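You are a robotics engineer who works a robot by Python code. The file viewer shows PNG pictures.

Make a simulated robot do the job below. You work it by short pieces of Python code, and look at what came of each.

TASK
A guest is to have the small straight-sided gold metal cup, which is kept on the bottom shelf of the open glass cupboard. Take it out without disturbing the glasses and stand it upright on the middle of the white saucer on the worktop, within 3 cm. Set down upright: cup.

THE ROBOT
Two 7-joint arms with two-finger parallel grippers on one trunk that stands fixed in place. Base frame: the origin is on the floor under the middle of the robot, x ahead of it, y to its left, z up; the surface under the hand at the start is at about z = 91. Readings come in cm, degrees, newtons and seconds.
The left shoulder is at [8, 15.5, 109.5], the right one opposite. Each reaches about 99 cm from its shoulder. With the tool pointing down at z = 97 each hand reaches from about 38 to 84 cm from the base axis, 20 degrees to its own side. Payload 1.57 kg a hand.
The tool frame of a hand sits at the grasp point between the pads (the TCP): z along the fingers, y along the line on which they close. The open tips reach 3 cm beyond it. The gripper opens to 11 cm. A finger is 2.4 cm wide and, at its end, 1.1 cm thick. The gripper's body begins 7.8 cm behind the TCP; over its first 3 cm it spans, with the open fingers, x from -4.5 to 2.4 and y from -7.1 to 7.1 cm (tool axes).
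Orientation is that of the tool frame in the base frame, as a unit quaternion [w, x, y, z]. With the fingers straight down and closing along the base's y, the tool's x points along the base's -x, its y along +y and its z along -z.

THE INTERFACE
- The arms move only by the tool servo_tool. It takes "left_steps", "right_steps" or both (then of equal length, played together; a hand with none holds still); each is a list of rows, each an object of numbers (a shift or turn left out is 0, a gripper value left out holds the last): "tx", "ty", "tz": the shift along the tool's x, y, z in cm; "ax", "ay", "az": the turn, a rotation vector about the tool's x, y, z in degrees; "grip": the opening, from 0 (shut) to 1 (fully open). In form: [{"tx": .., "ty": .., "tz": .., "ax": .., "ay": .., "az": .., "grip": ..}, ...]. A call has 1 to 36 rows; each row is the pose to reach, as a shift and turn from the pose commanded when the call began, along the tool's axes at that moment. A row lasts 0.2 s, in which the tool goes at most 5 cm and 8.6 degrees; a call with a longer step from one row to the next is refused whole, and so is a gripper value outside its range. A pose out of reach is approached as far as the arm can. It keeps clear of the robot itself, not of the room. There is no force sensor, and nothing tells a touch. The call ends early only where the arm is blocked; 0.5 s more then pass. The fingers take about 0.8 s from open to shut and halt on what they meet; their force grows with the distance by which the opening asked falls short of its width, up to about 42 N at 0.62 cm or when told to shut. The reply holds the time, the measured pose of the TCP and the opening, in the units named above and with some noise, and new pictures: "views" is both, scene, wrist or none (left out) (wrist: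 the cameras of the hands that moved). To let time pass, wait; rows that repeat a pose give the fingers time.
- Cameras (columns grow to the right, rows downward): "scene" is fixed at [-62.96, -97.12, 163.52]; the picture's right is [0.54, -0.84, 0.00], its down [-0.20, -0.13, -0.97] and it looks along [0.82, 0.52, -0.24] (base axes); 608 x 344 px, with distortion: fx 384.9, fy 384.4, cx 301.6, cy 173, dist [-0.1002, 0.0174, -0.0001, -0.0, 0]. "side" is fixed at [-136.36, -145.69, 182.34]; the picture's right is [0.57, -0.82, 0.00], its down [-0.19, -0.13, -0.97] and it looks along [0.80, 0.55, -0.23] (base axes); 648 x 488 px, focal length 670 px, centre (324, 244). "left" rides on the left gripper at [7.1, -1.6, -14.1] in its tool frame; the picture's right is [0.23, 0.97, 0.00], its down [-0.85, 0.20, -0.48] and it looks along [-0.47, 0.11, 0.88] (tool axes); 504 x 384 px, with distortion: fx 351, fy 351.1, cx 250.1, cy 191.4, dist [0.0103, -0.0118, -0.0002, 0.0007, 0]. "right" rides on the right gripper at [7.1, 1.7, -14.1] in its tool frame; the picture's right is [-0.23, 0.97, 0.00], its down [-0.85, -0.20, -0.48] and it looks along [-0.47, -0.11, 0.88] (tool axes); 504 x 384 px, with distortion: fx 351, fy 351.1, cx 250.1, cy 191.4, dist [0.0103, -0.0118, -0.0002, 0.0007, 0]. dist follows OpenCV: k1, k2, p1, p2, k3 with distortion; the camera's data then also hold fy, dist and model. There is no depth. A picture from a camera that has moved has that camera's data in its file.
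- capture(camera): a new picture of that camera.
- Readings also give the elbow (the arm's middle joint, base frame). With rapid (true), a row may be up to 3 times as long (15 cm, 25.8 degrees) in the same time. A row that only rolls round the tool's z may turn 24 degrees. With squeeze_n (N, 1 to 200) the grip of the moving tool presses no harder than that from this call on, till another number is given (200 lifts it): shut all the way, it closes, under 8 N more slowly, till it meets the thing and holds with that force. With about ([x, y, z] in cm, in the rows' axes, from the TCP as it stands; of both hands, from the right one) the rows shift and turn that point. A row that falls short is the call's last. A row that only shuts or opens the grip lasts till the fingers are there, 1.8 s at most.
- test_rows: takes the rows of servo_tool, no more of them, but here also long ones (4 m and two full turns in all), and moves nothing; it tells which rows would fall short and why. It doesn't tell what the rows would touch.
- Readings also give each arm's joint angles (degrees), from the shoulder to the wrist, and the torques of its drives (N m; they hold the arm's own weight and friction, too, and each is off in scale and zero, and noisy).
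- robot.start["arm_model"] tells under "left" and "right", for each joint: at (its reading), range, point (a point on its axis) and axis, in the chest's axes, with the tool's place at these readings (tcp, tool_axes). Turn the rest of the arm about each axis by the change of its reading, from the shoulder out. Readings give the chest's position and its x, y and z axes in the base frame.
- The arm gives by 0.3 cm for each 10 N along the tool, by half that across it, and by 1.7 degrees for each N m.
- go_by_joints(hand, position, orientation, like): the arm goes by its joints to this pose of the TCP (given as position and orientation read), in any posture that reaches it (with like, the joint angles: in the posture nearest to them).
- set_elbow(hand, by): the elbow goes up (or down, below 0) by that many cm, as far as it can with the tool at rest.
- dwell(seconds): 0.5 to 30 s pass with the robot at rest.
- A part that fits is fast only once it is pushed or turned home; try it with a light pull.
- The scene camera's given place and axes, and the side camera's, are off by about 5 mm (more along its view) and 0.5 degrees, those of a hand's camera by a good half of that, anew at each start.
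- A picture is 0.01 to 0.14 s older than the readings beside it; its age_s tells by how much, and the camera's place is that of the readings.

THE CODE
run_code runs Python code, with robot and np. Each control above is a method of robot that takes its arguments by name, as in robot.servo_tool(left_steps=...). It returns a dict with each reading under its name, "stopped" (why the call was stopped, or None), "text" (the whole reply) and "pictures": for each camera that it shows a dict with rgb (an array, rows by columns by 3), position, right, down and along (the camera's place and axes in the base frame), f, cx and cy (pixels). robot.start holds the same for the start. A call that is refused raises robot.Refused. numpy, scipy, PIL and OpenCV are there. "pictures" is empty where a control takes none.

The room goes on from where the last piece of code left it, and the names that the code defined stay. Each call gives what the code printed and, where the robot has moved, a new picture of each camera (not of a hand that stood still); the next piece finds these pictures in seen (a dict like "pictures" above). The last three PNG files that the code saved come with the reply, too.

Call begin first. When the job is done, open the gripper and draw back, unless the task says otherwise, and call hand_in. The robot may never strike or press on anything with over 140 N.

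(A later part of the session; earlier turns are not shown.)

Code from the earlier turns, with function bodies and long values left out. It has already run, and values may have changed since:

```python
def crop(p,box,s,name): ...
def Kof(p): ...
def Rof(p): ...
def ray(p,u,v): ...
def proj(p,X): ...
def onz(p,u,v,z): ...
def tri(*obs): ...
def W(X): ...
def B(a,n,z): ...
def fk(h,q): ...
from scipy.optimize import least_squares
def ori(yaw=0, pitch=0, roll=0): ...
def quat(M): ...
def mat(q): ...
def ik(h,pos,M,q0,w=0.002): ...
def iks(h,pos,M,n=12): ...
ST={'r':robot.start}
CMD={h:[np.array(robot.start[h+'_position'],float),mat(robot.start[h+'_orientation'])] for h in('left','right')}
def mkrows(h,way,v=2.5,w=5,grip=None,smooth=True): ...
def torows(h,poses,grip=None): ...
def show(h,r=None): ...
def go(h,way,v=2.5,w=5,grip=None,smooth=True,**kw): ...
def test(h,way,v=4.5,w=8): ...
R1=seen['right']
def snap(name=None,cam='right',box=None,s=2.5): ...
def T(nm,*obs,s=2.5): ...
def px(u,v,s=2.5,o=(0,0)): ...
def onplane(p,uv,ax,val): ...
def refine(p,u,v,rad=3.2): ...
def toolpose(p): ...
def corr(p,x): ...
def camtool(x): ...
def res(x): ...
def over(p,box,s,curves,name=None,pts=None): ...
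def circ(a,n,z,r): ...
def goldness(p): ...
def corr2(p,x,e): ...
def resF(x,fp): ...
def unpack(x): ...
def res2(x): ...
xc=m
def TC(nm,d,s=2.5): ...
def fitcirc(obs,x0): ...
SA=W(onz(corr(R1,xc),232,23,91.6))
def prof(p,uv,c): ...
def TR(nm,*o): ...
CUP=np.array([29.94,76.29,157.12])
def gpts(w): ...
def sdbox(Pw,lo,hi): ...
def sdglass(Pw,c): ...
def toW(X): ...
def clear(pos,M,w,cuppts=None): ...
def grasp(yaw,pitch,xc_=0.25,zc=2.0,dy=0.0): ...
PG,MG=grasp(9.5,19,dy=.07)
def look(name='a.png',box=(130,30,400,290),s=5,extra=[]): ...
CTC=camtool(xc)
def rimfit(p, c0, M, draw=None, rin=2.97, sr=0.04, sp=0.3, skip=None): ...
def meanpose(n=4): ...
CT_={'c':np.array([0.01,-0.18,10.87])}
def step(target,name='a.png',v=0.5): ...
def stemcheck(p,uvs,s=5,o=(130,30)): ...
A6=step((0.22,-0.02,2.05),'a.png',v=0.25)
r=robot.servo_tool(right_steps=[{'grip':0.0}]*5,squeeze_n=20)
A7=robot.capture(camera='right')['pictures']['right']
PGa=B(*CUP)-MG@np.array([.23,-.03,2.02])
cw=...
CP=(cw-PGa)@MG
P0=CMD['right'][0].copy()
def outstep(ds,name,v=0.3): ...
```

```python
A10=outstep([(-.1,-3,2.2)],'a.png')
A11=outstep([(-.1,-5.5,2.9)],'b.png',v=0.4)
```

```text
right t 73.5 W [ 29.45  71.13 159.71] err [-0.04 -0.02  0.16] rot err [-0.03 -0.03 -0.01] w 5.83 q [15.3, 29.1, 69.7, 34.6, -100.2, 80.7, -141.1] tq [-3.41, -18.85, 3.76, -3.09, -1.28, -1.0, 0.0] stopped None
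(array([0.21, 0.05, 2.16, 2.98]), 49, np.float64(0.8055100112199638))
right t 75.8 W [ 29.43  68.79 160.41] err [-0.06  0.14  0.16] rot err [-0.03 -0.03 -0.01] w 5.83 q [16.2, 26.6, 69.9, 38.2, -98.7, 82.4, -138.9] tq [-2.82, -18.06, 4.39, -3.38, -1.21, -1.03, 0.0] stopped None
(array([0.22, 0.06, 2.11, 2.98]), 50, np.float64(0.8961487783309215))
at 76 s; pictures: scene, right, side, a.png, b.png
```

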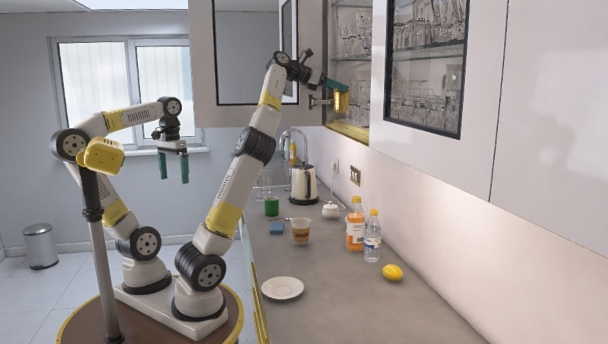

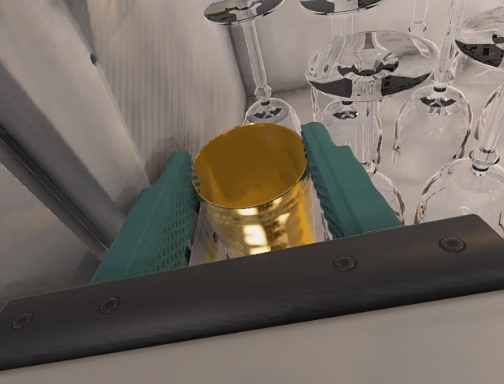

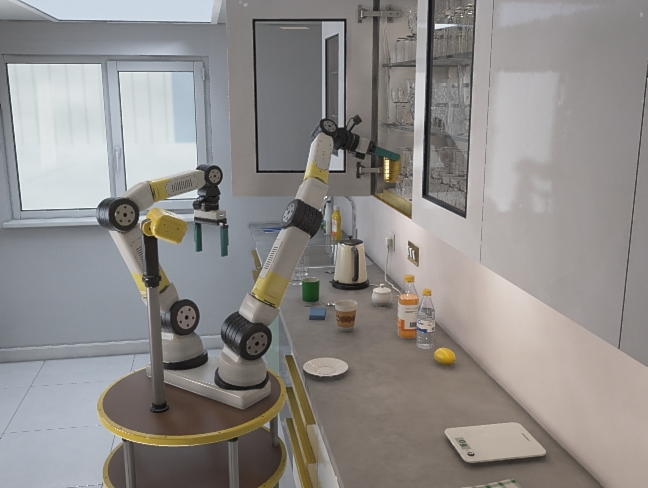

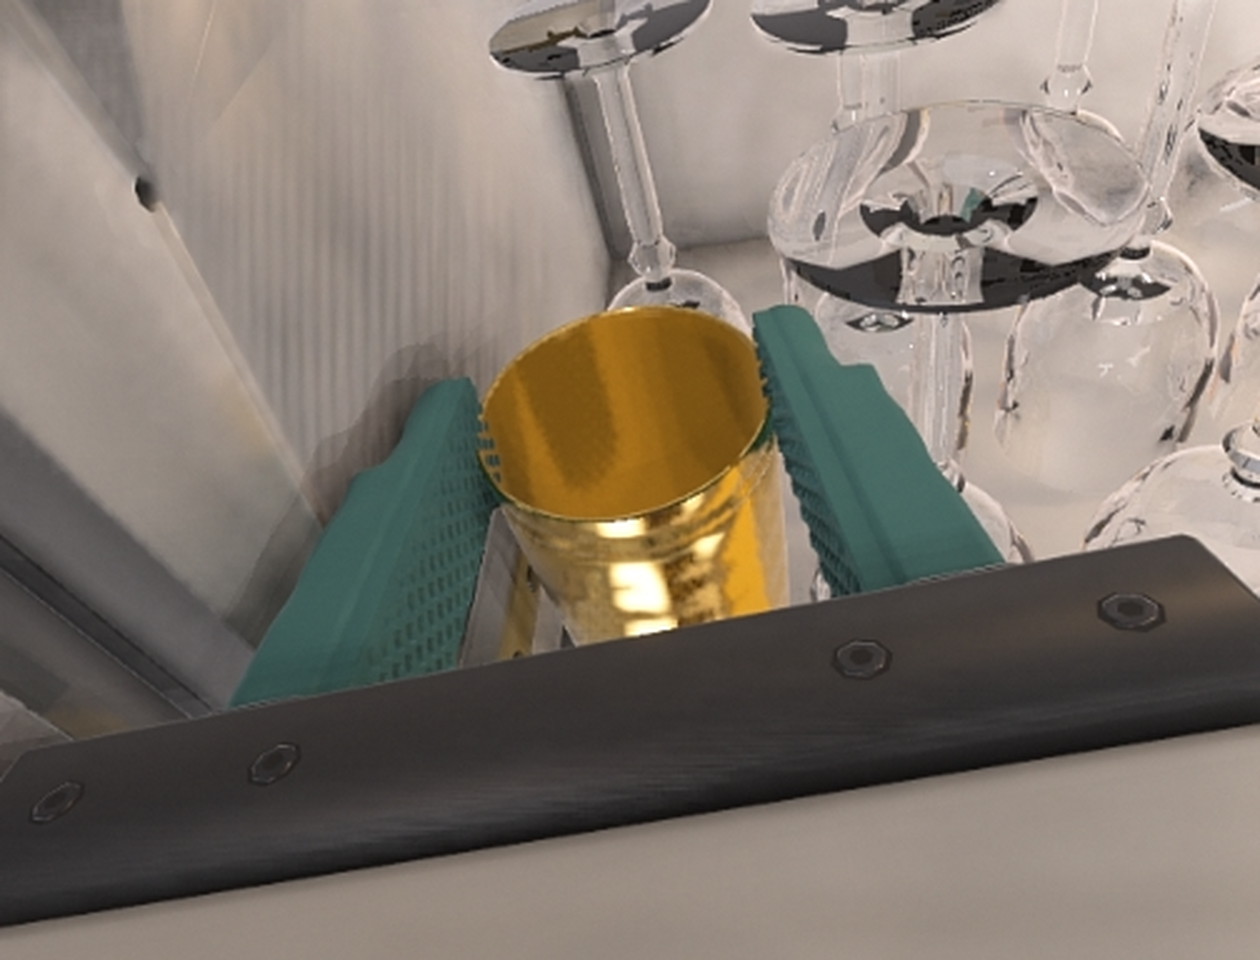

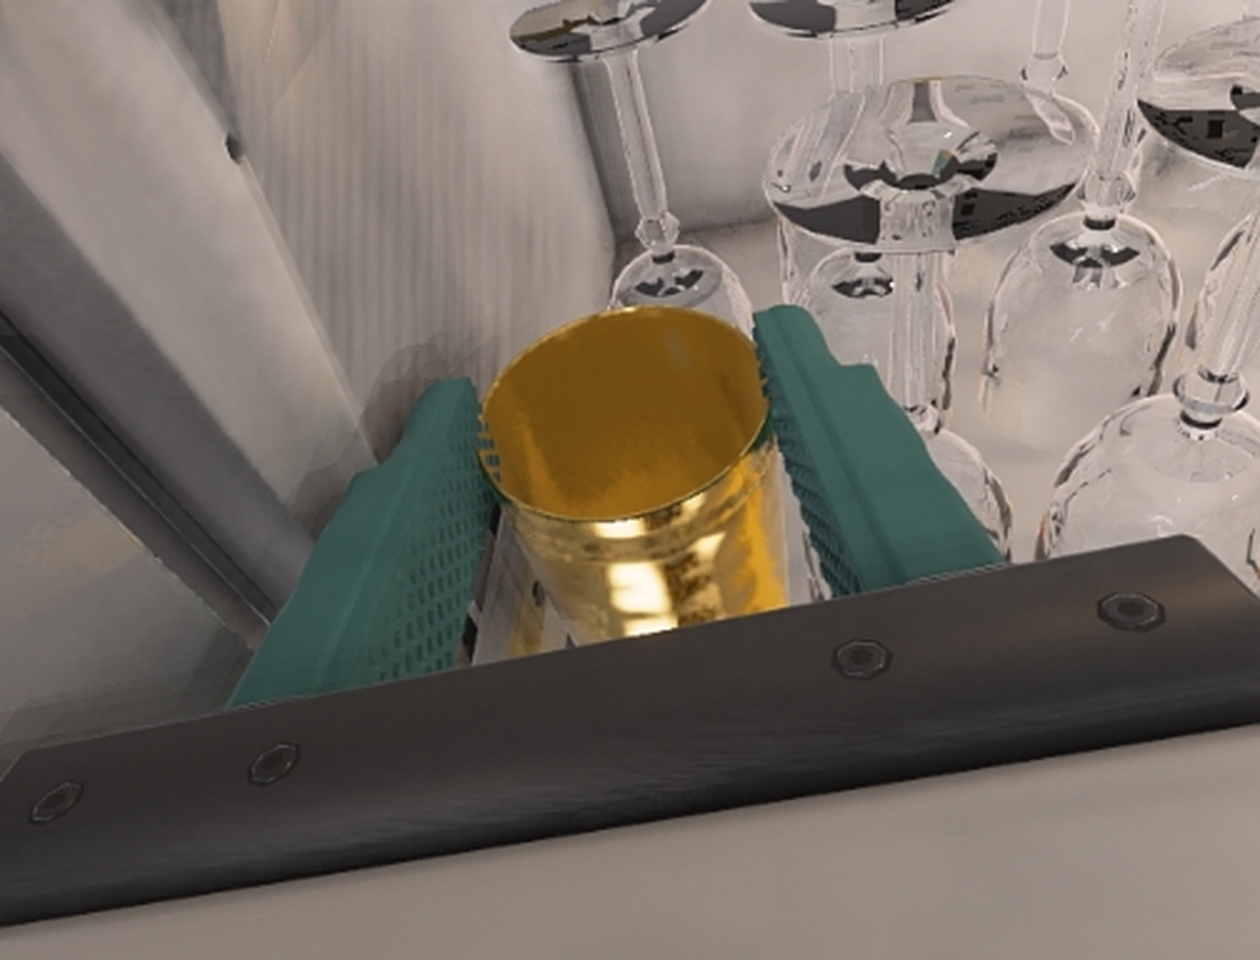

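```python
go('right',[(P0+B(-.6,-8,3.3),MG),(P0+B(-1.5,-10.5,3.5),MG)],v=0.6)
go('right',[(P0+B(-5,-18,3),MG)],v=1.2)
A12=snap('a.png')
MP=ori(-75,19,0)
CB=np.array([.22,0.0,2.12]) # rim centre in tool
def tcp_for(a,n,zbottom,M=MP): return B(a,n,zbottom+9.25)-M@CB
way=[(B(19,55,150),ori(-10,19,0)),(B(12,53,130),ori(-35,19,0)),(tcp_for(SA[0],SA[1],102),MP)]
test('right',way+[(tcp_for(SA[0],SA[1],91.5),MP)])
```

```text
right t 78.8 W [ 28.03  63.64 160.98] err [-0.07 -0.01  0.13] rot err [-0.    0.06  0.01] w 5.83 q [23.7, 19.4, 72.3, 49.2, -92.2, 84.1, -133.1] tq [-3.41, -14.27, 4.11, -4.67, -1.41, -0.88, -0.02] stopped None
right t 81.3 W [ 24.59  56.1  160.52] err [-0.   -0.06  0.17] rot err [ 0.05 -0.07 -0.13] w 5.83 q [60.8, 5.6, 97.2, 65.4, -76.3, 80.4, -126.6] tq [-2.4, -6.27, 2.87, -6.28, -1.56, -0.78, 0.02] stopped None
every row is in reach
0 [  70.   11.  113.   75.  -87.   89. -116.] 0.0 tcp [ 23.  56. 157.] elb [ -8.  28. 147.] wr [ 22.  33. 165.]
3 [ 79.  14. 120.  97. -91. 104. -92.] 0.0 tcp [ 18.  55. 146.] elb [-10.  30. 146.] wr [ 24.  32. 154.]
6 [ 81.  10. 111. 114. -83. 105. -68.] 0.0 tcp [ 13.  53. 134.] elb [ -9.  28. 147.] wr [ 25.  34. 142.]
9 [ 97. -16. 109. 121. -60.  89. -54.] 0.0 tcp [ 11.  49. 124.] elb [  2.  17. 148.] wr [ 28.  34. 132.]
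12 [110. -32. 116. 124. -40.  86. -44.] 0.0 tcp [  8.  44. 115.] elb [ 13.  14. 145.] wr [ 30.  36. 123.]
15 [120. -45. 124. 127. -29.  75. -38.] 0.0 tcp [  8.  42. 105.] elb [ 21.  15. 139.] wr [ 30.  36. 113.]
16 [123. -50. 127. 127. -27.  71. -37.] 0.0 tcp [  8.  42. 101.] elb [ 24.  16. 137.] wr [ 30.  36. 109.]
at 81 s; pictures: scene, right, side, a.png
```

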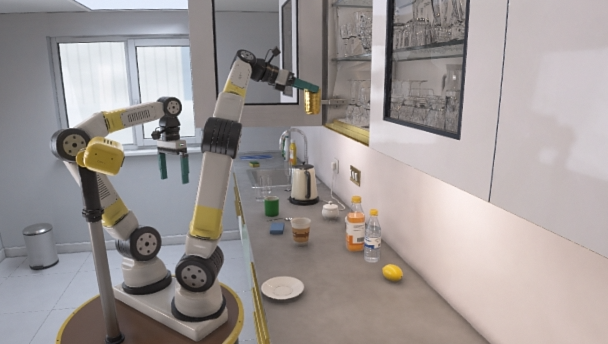

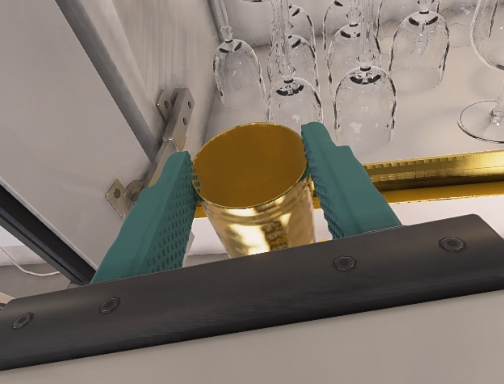

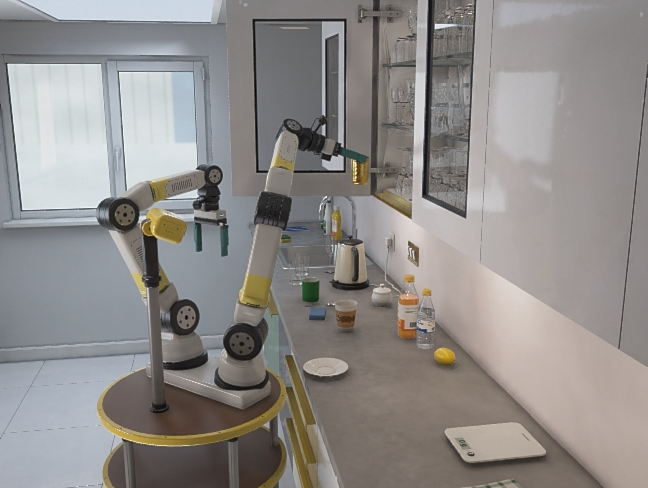

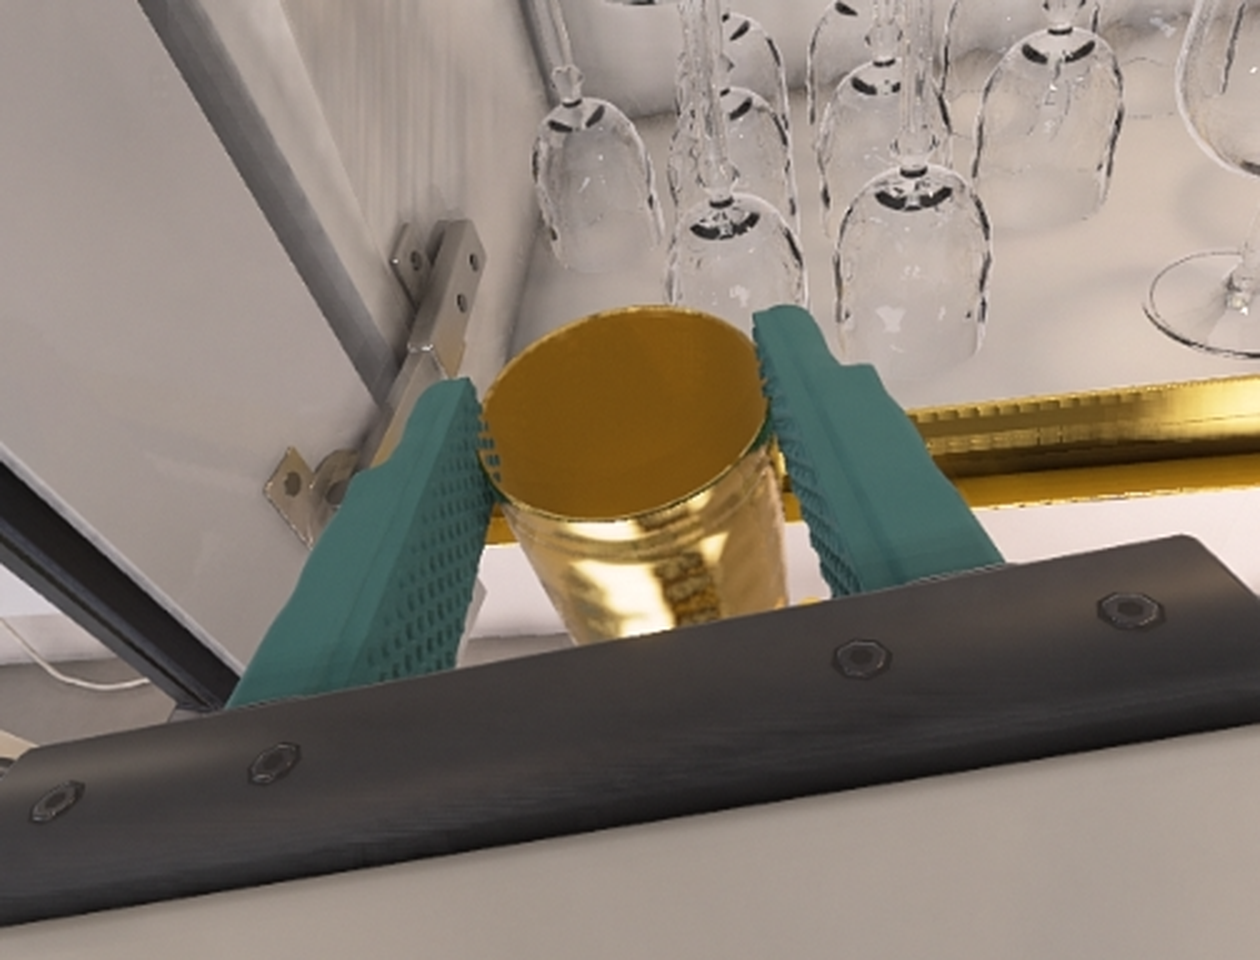

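```python
r=go('right',way[:1],v=2,w=3);print(W(r['right_elbow']))
r=go('right',way[1:2],v=2,w=3);print(W(r['right_elbow']))
test('right',[(B(18,47,116),ori(-68,19,0)),(B(17,42,110),ori(-80,19,0)),(tcp_for(SA[0],SA[1],96),MP),(tcp_for(SA[0],SA[1],91.5),MP)])
```

```text
right t 83.7 W [ 19.17  54.99 150.08] err [ 0.17 -0.01  0.08] rot err [ 0.02 -0.04  0.1 ] w 5.83 q [78.0, 12.8, 119.8, 89.4, -90.8, 99.7, -100.3] tq [-1.83, -5.2, 4.6, -6.94, -1.85, -0.31, -0.01] stopped None
[-10.06  28.32 146.7 ]
right t 87.2 W [ 11.93  52.93 130.16] err [-0.07 -0.07  0.16] rot err [ 0.04 -0.19 -0.23] w 5.83 q [81.7, 4.0, 105.5, 117.7, -77.3, 100.5, -61.9] tq [-2.09, -3.2, 3.47, -6.72, -1.72, 0.4, 0.05] stopped None
[ -7.22  24.88 148.17]
every row is in reach
0 [ 97. -13. 110. 116. -65.  89. -60.] 0.0 tcp [ 13.  52. 127.] elb [  1.  18. 148.] wr [ 28.  35. 135.]
3 [115. -36. 120. 108. -42.  89. -55.] 0.0 tcp [ 17.  48. 119.] elb [ 16.  15. 143.] wr [ 37.  37. 127.]
6 [121. -48. 124. 108. -23.  94. -46.] 0.0 tcp [ 17.  42. 110.] elb [ 22.  15. 138.] wr [ 40.  38. 118.]
9 [119. -45. 122. 127. -29.  76. -40.] 0.0 tcp [  8.  42. 106.] elb [ 21.  15. 139.] wr [ 30.  36. 114.]
10 [122. -50. 126. 127. -26.  70. -37.] 0.0 tcp [  8.  42. 101.] elb [ 24.  15. 136.] wr [ 30.  36. 109.]
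at 87 s; pictures: scene, right, side
```

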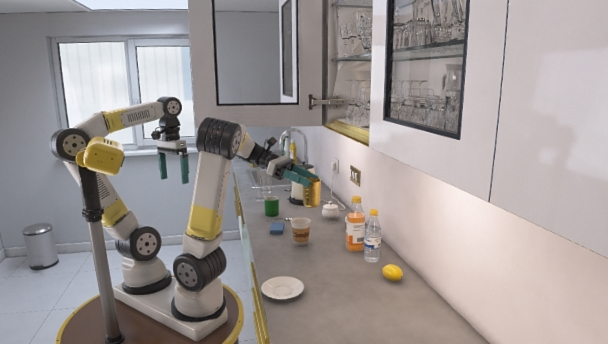

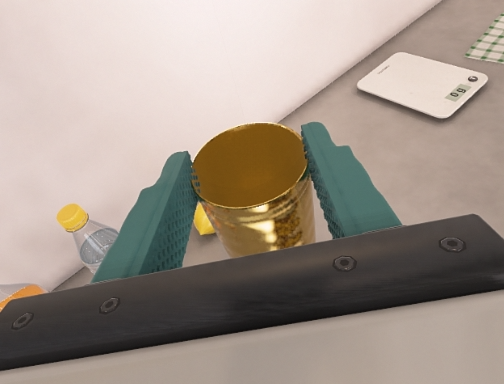

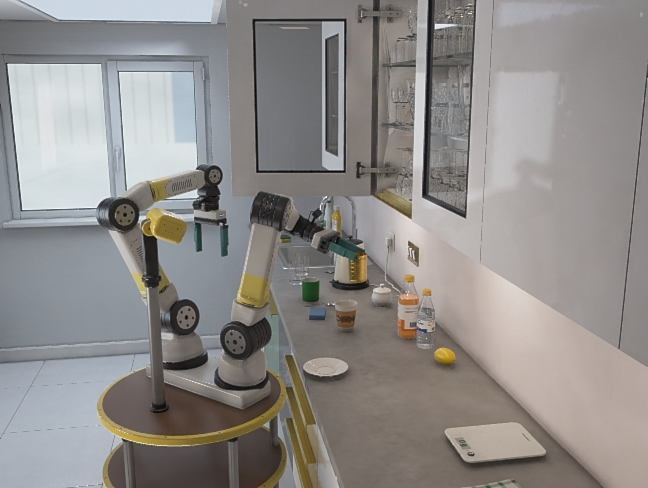

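```python
w2=[(B(17,54,117),ori(-62,19,0)),(B(23,56,109),ori(-70,19,0))]
test('right',w2+[(tcp_for(SA[0],SA[1],97),MP),(tcp_for(SA[0],SA[1],91.5),MP)])
r=go('right',w2[:1],v=2,w=3);print(W(r['right_elbow']))
```

```text
every row is in reach
0 [101. -15. 111. 116. -65.  86. -61.] 0.0 tcp [ 13.  53. 127.] elb [  2.  18. 148.] wr [ 29.  36. 135.]
3 [125. -40. 122. 103. -42.  84. -57.] 0.0 tcp [ 17.  54. 117.] elb [ 19.  18. 141.] wr [ 37.  43. 125.]
6 [127. -77.  97.  87.  -4.  82. -81.] 0.0 tcp [ 23.  56. 109.] elb [ 32.  16. 122.] wr [ 45.  48. 117.]
9 [114. -75.  95. 112.  -3.  72. -78.] 0.0 tcp [ 14.  48. 108.] elb [ 30.   8. 124.] wr [ 36.  41. 116.]
12 [108. -77.  97. 127.  -0.  65. -75.] 0.0 tcp [  8.  42. 104.] elb [ 29.   3. 123.] wr [ 30.  36. 112.]
13 [109. -79. 100. 127.   2.  63. -74.] 0.0 tcp [  8.  42. 101.] elb [ 30.   4. 122.] wr [ 30.  36. 109.]
right t 90.2 W [ 16.84  53.98 117.1 ] err [-0.16 -0.02  0.1 ] rot err [ 0.01  0.01 -0.1 ] w 5.83 q [121.1, -43.8, 115.0, 103.6, -38.5, 80.6, -61.1] tq [-3.35, 15.05, -4.24, -5.64, -1.64, 0.41, 0.01] stopped None
[ 19.89  16.19 140.08]
at 90 s; pictures: scene, right, side
```

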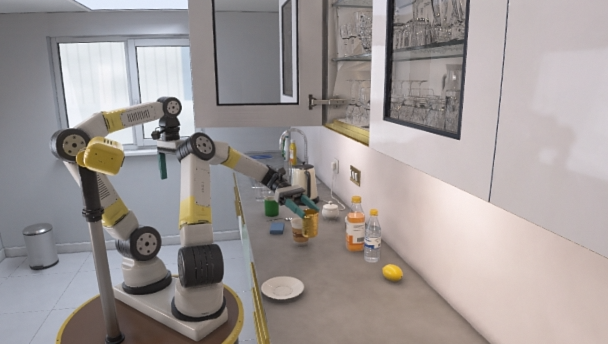

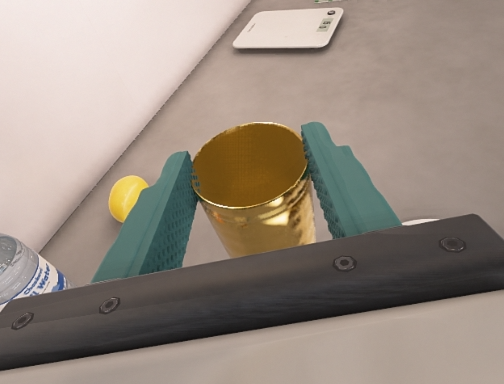

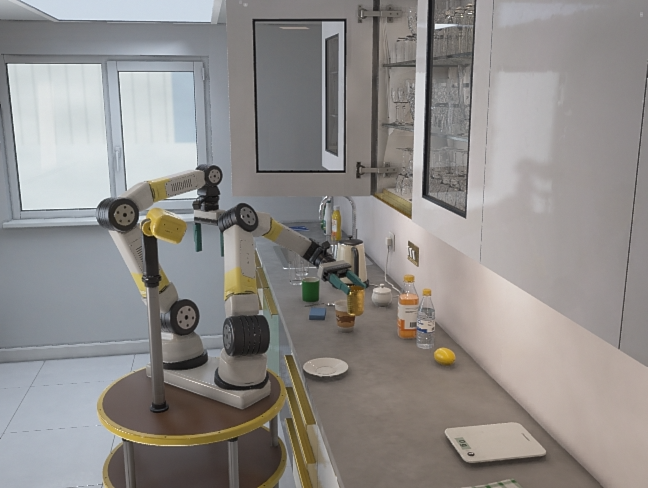

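```python
test('left',[(B(35,-13,130),None)])
print(proj(corr(seen['right'],xc),B(*SA)))
for tp,M in [(B(23,56,109),ori(-70,19,0)),(B(20,56,107),ori(-68,19,0)),(B(19,58,106),ori(-70,19,0)),(B(22,52,106),ori(-62,19,0))]:
    print(W(tp),proj(CTC,M.T@(B(*SA)-tp)),W(tp-M[:,2]*24.3))
```

```text
every row is in reach
0 [ -5. -31.   3. 112.  -8. 100.   6.] 0.0 tcp [ 31.   3. 130.] elb [  9. -22. 144.] wr [ 31.   3. 154.]
3 [ -7. -40. -13. 111. -18. 106.  -9.] 0.0 tcp [ 34.  -9. 130.] elb [  7. -27. 141.] wr [ 34.  -9. 154.]
4 [ -8. -41. -18. 110. -22. 108. -13.] 0.0 tcp [ 35. -13. 130.] elb [  7. -28. 140.] wr [ 35. -13. 154.]
[[441.87 286.65]]
[ 23.  56. 109.] [[457.95 177.33]] [ 44.59  48.14 116.91]
[ 20.  56. 107.] [[472.94 190.96]] [ 41.3   47.39 114.91]
[ 19.  58. 106.] [[497.4  189.04]] [ 40.59  50.14 113.91]
[ 22.  52. 106.] [[444.71 173.48]] [ 42.29  41.21 113.91]
at 90 s; pictures: scene, side
```

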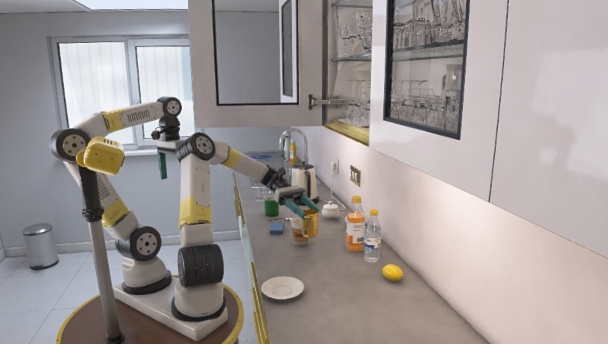

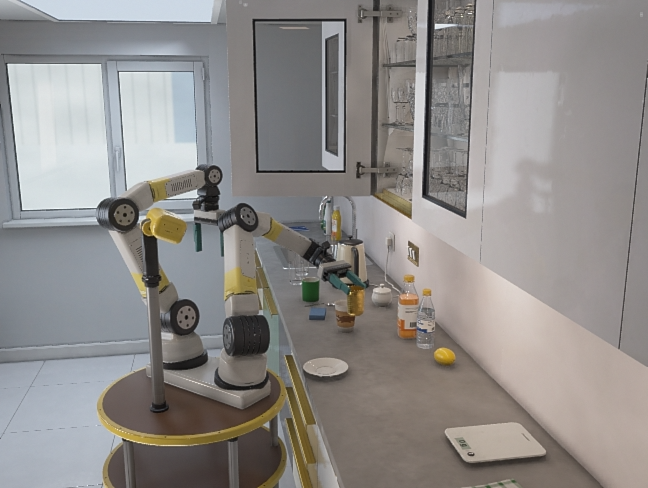

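```python
go('left',[(B(35,-13,130),None)],v=2.5)
w3=[(B(22,52,106.5),ori(-64,19,0))]
test('right',w3+[(tcp_for(SA[0],SA[1],96.5),MP),(tcp_for(SA[0],SA[1],91.5),MP)])
r=go('right',w3,v=1.5,w=3);print(W(r['right_elbow']))
B1=snap('a.png',box=(340,100,504,250),s=7)
```

```text
left t 93.8 W [ 35.06 -12.93 130.02] err [0.06 0.07 0.02] rot err [0.11 0.23 0.  ] w 11.0 q [-6.4, -41.1, -17.7, 109.6, -21.7, 107.7, -14.3] tq [0.54, 7.74, 3.36, -6.76, 0.02, 0.09, 0.21] stopped None
every row is in reach
0 [123. -48. 118. 102. -35.  80. -59.] 0.0 tcp [ 19.  53. 114.] elb [ 23.  16. 138.] wr [ 39.  43. 121.]
3 [124. -54. 122. 106. -28.  78. -52.] 0.0 tcp [ 18.  50. 106.] elb [ 26.  16. 134.] wr [ 40.  41. 114.]
6 [116. -47. 117. 127. -27.  74. -44.] 0.0 tcp [  8.  42. 106.] elb [ 21.  13. 138.] wr [ 30.  36. 114.]
8 [120. -54. 122. 127. -23.  68. -41.] 0.0 tcp [  8.  42. 101.] elb [ 25.  14. 135.] wr [ 30.  36. 109.]
right t 97.3 W [ 22.01  51.99 106.53] err [ 0.01 -0.01  0.03] rot err [0.14 0.04 0.03] w 5.83 q [122.4, -62.7, 114.8, 99.3, -21.0, 76.2, -62.0] tq [-3.81, 18.78, -6.39, -3.99, -1.68, 0.4, 0.02] stopped None
[ 28.22  13.62 130.24]
at 97 s; pictures: scene, right, left, side, a.png
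```

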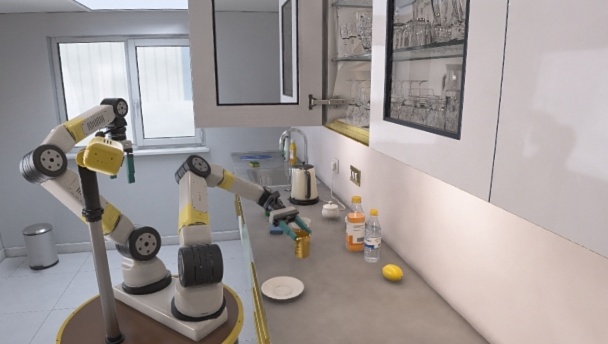

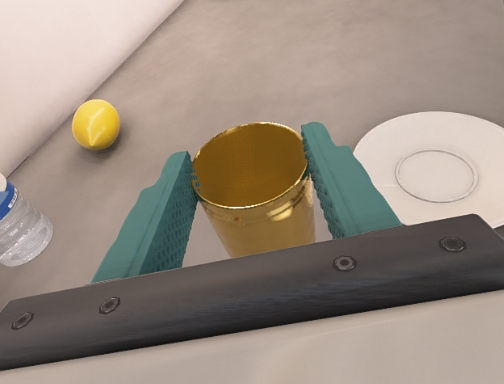

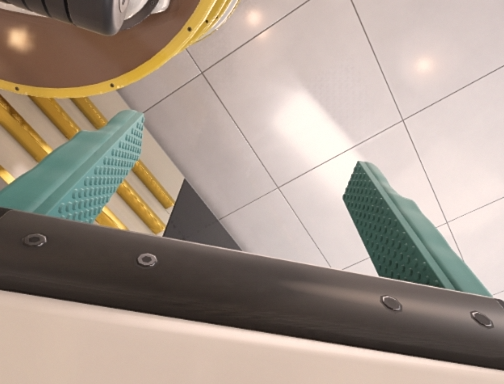

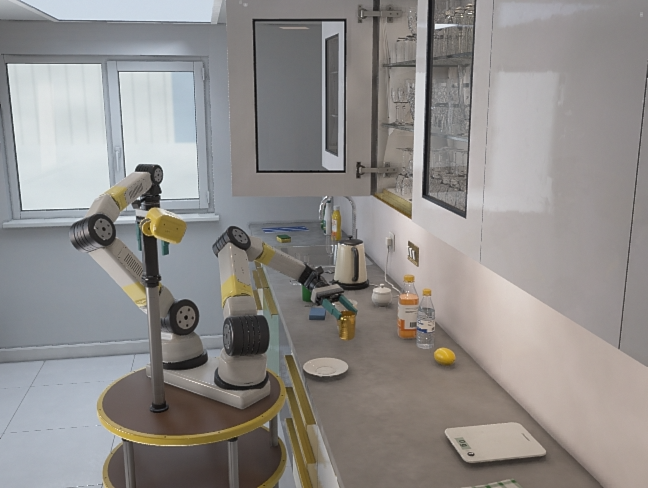

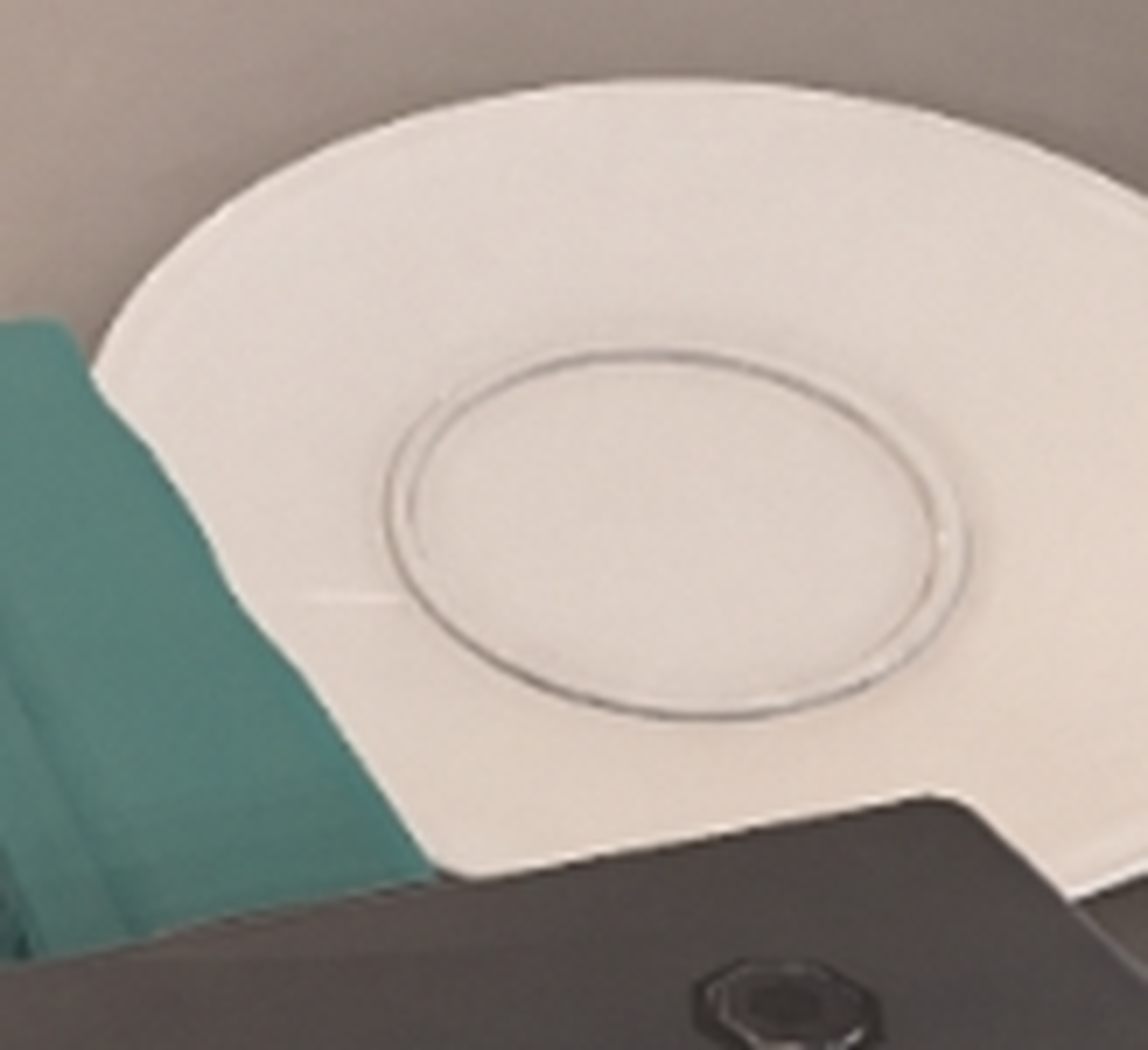

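```python
def fitring(obs,x0):
    def f(x):
        r=[]
        for p,pts in obs:
            for uv in pts:
                X=W(onz(p,*uv,x[2]));r.append(np.hypot(X[0]-x[0],X[1]-x[1])-x[3])
        return np.array(r)
    s=least_squares(f,x0);print(s.x,np.std(s.fun));return s.x
cB=corr(B1,xc);cR=corr(R1,xc)
pb=lambda L:[px(*u,7,(340,100)) for u in L];pr=lambda L:[px(*u,7,(160,0)) for u in L]
ring=fitring([(cB,pb([(386,510),(410,440),(400,575),(470,650),(580,702),(710,718),(860,688),(945,622),(970,550)])),(cR,pr([(352,160),(368,80),(415,15),(375,260),(440,318),(510,333),(605,292),(657,165),(642,75),(606,35)]))],[5.6,43,91.6,3.2])
ringi=fitring([(cB,pb([(410,520),(440,430),(540,372),(640,355),(760,370),(870,425),(932,520),(925,595)])),(cR,pr([(369,150),(385,85),(445,297),(510,315),(575,295),(640,190),(630,95),(510,8)]))],[5.6,43,91.6,3])
rim=fitring([(cB,pb([(95,365),(200,225),(400,120),(680,78),(950,115),(1140,195),(1100,890)])),(cR,pr([(156,130),(175,5),(200,335),(340,483),(510,526),(700,465),(820,300),(848,150),(825,10)]))],[5.6,43,93,7])
print(W(toolpose(B1)[0]),rimfit(B1,CB,CMD['right'][1],None,rin=2.985,sr=.02))
```

```text
[ 5.59 43.09 91.76  3.43] 0.1069352739102171
[ 5.59 43.1  91.78  3.07] 0.11833650186786669
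[ 5.61 43.07 93.14  7.5 ] 0.08192425752756204
[ 21.88  52.08 106.66] (array([0.21, 0.  , 2.2 , 2.98]), 56, np.float64(0.5702668037570416))
at 97 s; pictures: none, as the robot has not moved
```

```python
def fit1(p,pts,z):
    X=np.array([W(onz(p,*uv,z)) for uv in pts]);s=least_squares(lambda x:np.hypot(X[:,0]-x[0],X[:,1]-x[1])-x[2],[5.6,43,3]);return s.x,round(np.std(s.fun),3)
for z in(91.3,91.8,92.3):
    print(z,fit1(cB,pb([(386,510),(410,440),(400,575),(470,650),(580,702),(710,718),(860,688),(945,622),(970,550)]),z),fit1(cR,pr([(352,160),(368,80),(415,15),(375,260),(440,318),(510,333),(605,292),(657,165),(642,75),(606,35)]),z))
r=go('right',[(tcp_for(5.6,43.1,96.5),MP)],v=1.5,w=3);print(W(r['right_elbow']))
crop(robot.capture(camera='scene')['pictures']['scene'],(230,200,340,320),9,'a.png')
crop(robot.capture(camera='side')['pictures']['side'],(270,280,380,400),9,'b.png')
```

```text
91.3 (array([ 5.15, 43.18,  3.47]), np.float64(0.021)) (array([ 5.59, 42.99,  3.48]), np.float64(0.056))
91.8 (array([ 5.63, 43.23,  3.4 ]), np.float64(0.021)) (array([ 5.6 , 42.96,  3.45]), np.float64(0.056))
92.3 (array([ 6.12, 43.27,  3.34]), np.float64(0.02)) (array([ 5.6 , 42.92,  3.42]), np.float64(0.055))
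right t 101.2 W [  7.43  42.56 106.39] err [-0.17 -0.    0.16] rot err [-0.11  0.33 -0.08] w 5.83 q [111.1, -56.8, 107.6, 127.0, -19.4, 69.7, -54.8] tq [-2.12, 13.0, -5.05, -2.56, -1.45, 0.46, 0.03] stopped None
[ 24.21   8.42 134.57]
at 101 s; pictures: scene, right, side, a.png, b.png
```

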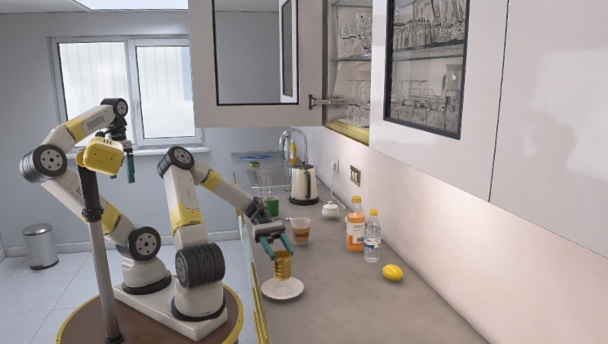

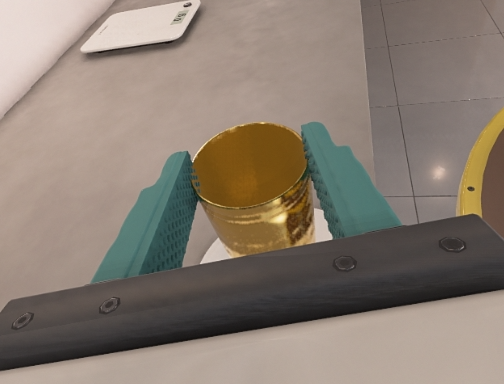

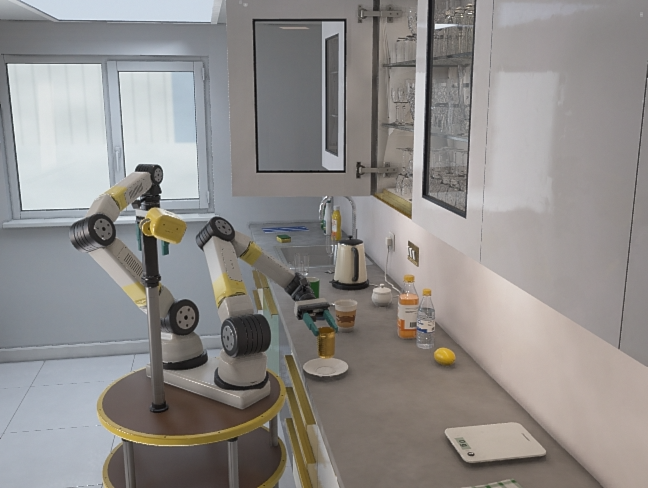

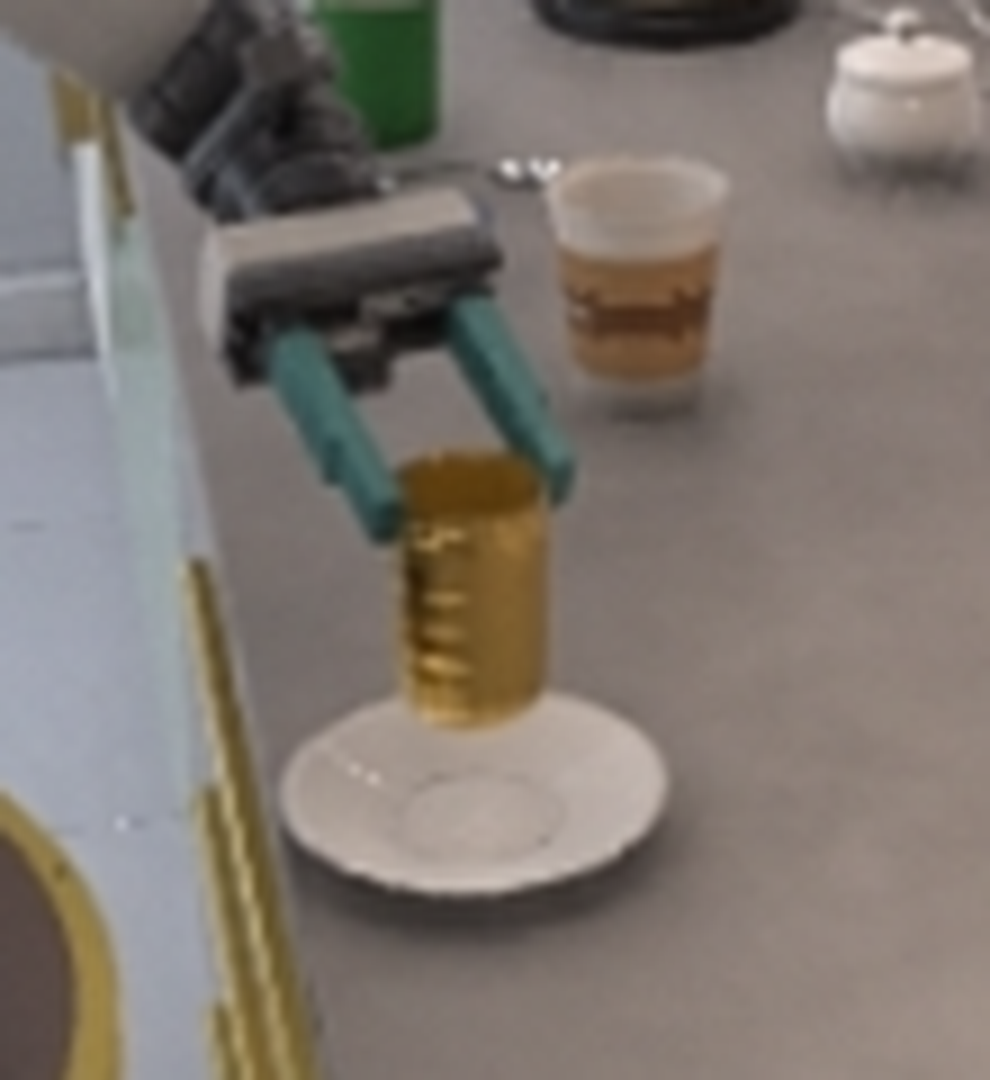

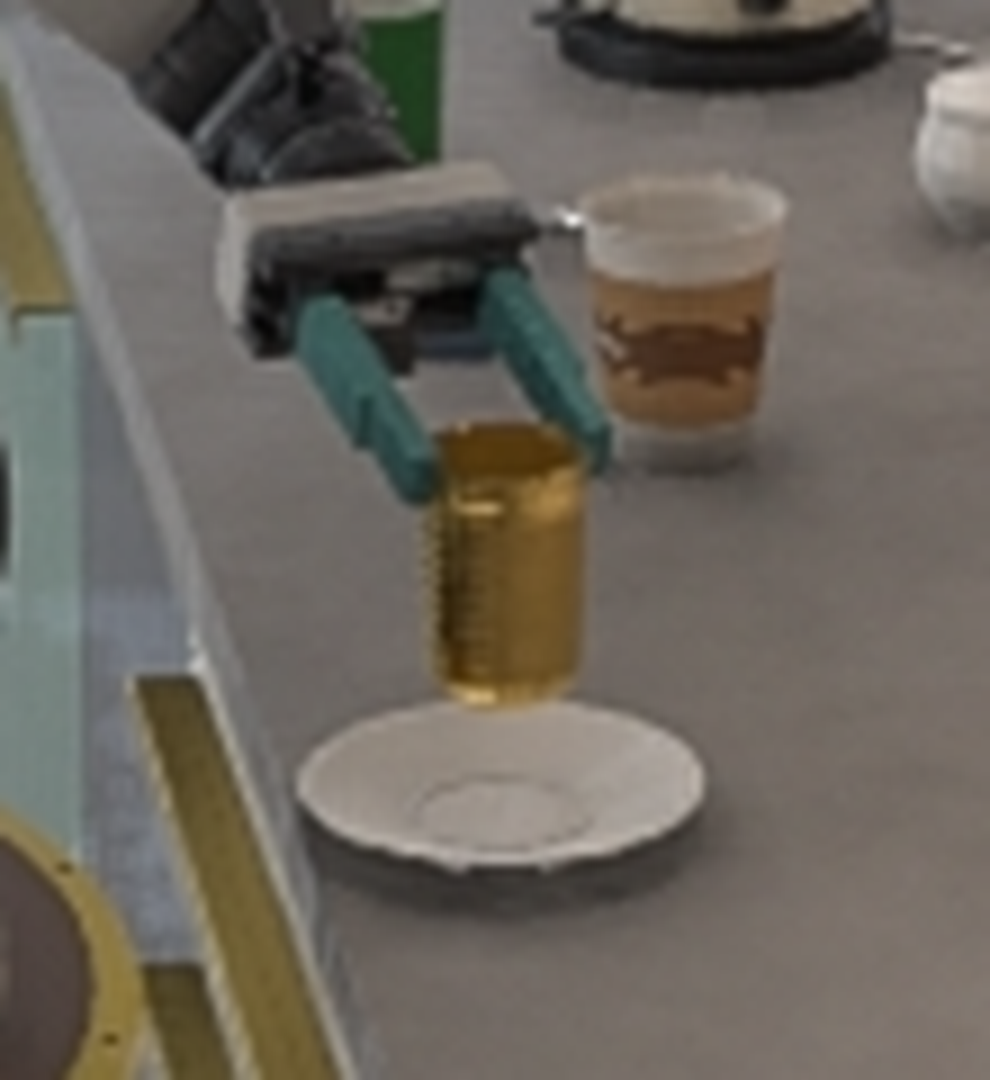

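```python
go('right',[(tcp_for(5.68,43.1,92.6),MP)],v=0.7)
base=None;hist=[]
for zb in np.arange(92.4,91.1,-0.15):
    r=go('right',[(tcp_for(5.68,43.1,zb),MP)],v=0.2)
    tq=np.array(r['right_joint torques']);hist.append(tq)
    if len(hist)>=3:
        base=np.mean(hist[:2],0);d=tq-base;print(round(zb,2),d)
        if np.hypot(d[4],d[5])>0.45: print('touch');break
crop(robot.capture(camera='scene')['pictures']['scene'],(230,200,340,320),9,'a.png')
crop(robot.capture(camera='side')['pictures']['side'],(270,280,380,400),9,'b.png')
B2=snap('c.png');print(rimfit(B2,CB,MP,None,rin=2.985,sr=.02))
```

```text
right t 103.6 W [  7.58  42.55 102.53] err [-0.1  -0.01  0.2 ] rot err [0.16 0.17 0.06] w 5.83 q [114.4, -59.7, 112.8, 127.3, -17.0, 66.1, -51.6] tq [-2.17, 13.89, -5.27, -2.15, -1.36, 0.58, 0.03] stopped None
right t 104.2 W [  7.61  42.67 102.37] err [-0.07  0.11  0.24] rot err [0.16 0.17 0.06] w 5.83 q [114.5, -59.8, 112.9, 127.4, -16.9, 66.0, -51.5] tq [-2.28, 14.33, -5.06, -1.66, -1.37, 0.5, 0.04] stopped None
right t 104.7 W [  7.64  42.66 102.19] err [-0.05  0.1   0.21] rot err [0.16 0.17 0.06] w 5.83 q [114.6, -60.0, 113.1, 127.4, -16.7, 65.9, -51.4] tq [-2.09, 14.46, -5.03, -1.77, -1.34, 0.49, 0.06] stopped None
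right t 105.3 W [  7.76  42.52 101.99] err [ 0.07 -0.04  0.16] rot err [0.16 0.17 0.06] w 5.83 q [114.7, -60.2, 113.4, 127.3, -16.5, 65.8, -51.4] tq [-2.29, 14.44, -5.09, -1.98, -1.34, 0.48, 0.05] stopped None
92.1 [-0.11  0.04 -0.04 -0.27  0.01 -0.02  0.  ]
right t 105.9 W [  7.6   42.69 101.85] err [-0.09  0.13  0.17] rot err [0.03 0.16 0.09] w 5.83 q [114.9, -60.3, 113.5, 127.4, -16.5, 65.6, -51.3] tq [-2.55, 14.38, -5.23, -1.6, -1.38, 0.48, 0.04] stopped None
91.95 [-0.37 -0.01 -0.19  0.11 -0.02 -0.02 -0.01]
right t 106.6 W [  7.55  42.57 101.55] err [-0.14  0.01  0.02] rot err [0.03 0.16 0.09] w 5.83 q [115.1, -60.6, 113.7, 127.4, -16.3, 65.2, -51.2] tq [-2.53, 14.46, -5.32, -1.4, -1.4, 0.44, 0.01] stopped None
91.8 [-0.35  0.07 -0.28  0.31 -0.04 -0.05 -0.04]
right t 107.5 W [  7.46  42.61 101.46] err [-0.23  0.04  0.08] rot err [0.13 0.04 0.04] w 5.83 q [115.1, -60.7, 113.9, 127.5, -16.2, 65.1, -51.1] tq [-3.27, 14.35, -4.93, -1.43, -1.36, 0.46, 0.06] stopped None
91.65 [-1.09 -0.04  0.12  0.28 -0.01 -0.03  0.01]
right t 108.1 W [  7.63  42.48 101.28] err [-0.06 -0.08  0.05] rot err [ 0.1  -0.01  0.09] w 5.83 q [115.2, -60.9, 114.1, 127.5, -16.0, 65.0, -51.0] tq [-2.22, 15.1, -5.11, -2.0, -1.36, 0.54, -0.02] stopped None
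91.5 [-0.04  0.71 -0.07 -0.29 -0.01  0.05 -0.07]
right t 108.7 W [  7.64  42.48 101.28] err [-0.05 -0.09  0.2 ] rot err [0.07 0.08 0.12] w 5.83 q [115.2, -60.9, 114.1, 127.4, -16.0, 65.1, -51.0] tq [-2.79, 14.53, -4.57, -1.77, -0.93, 0.42, 0.07] stopped None
91.35 [-0.61  0.13  0.47 -0.06  0.42 -0.08  0.02]
right t 109.3 W [  7.67  42.5  101.26] err [-0.02 -0.06  0.33] rot err [0.01 0.3  0.01] w 5.83 q [115.4, -61.0, 114.3, 127.3, -16.0, 65.2, -51.1] tq [-2.1, 13.97, -3.15, -0.41, 0.68, -0.41, 0.04] stopped None
91.2 [ 0.08 -0.42  1.9   1.3   2.04 -0.91 -0.01]
touch
(array([ 0.18, -0.03,  2.26,  2.98]), 47, np.float64(0.48266967516650705))
at 109 s; pictures: scene, right, side, a.png, b.png, c.png
```

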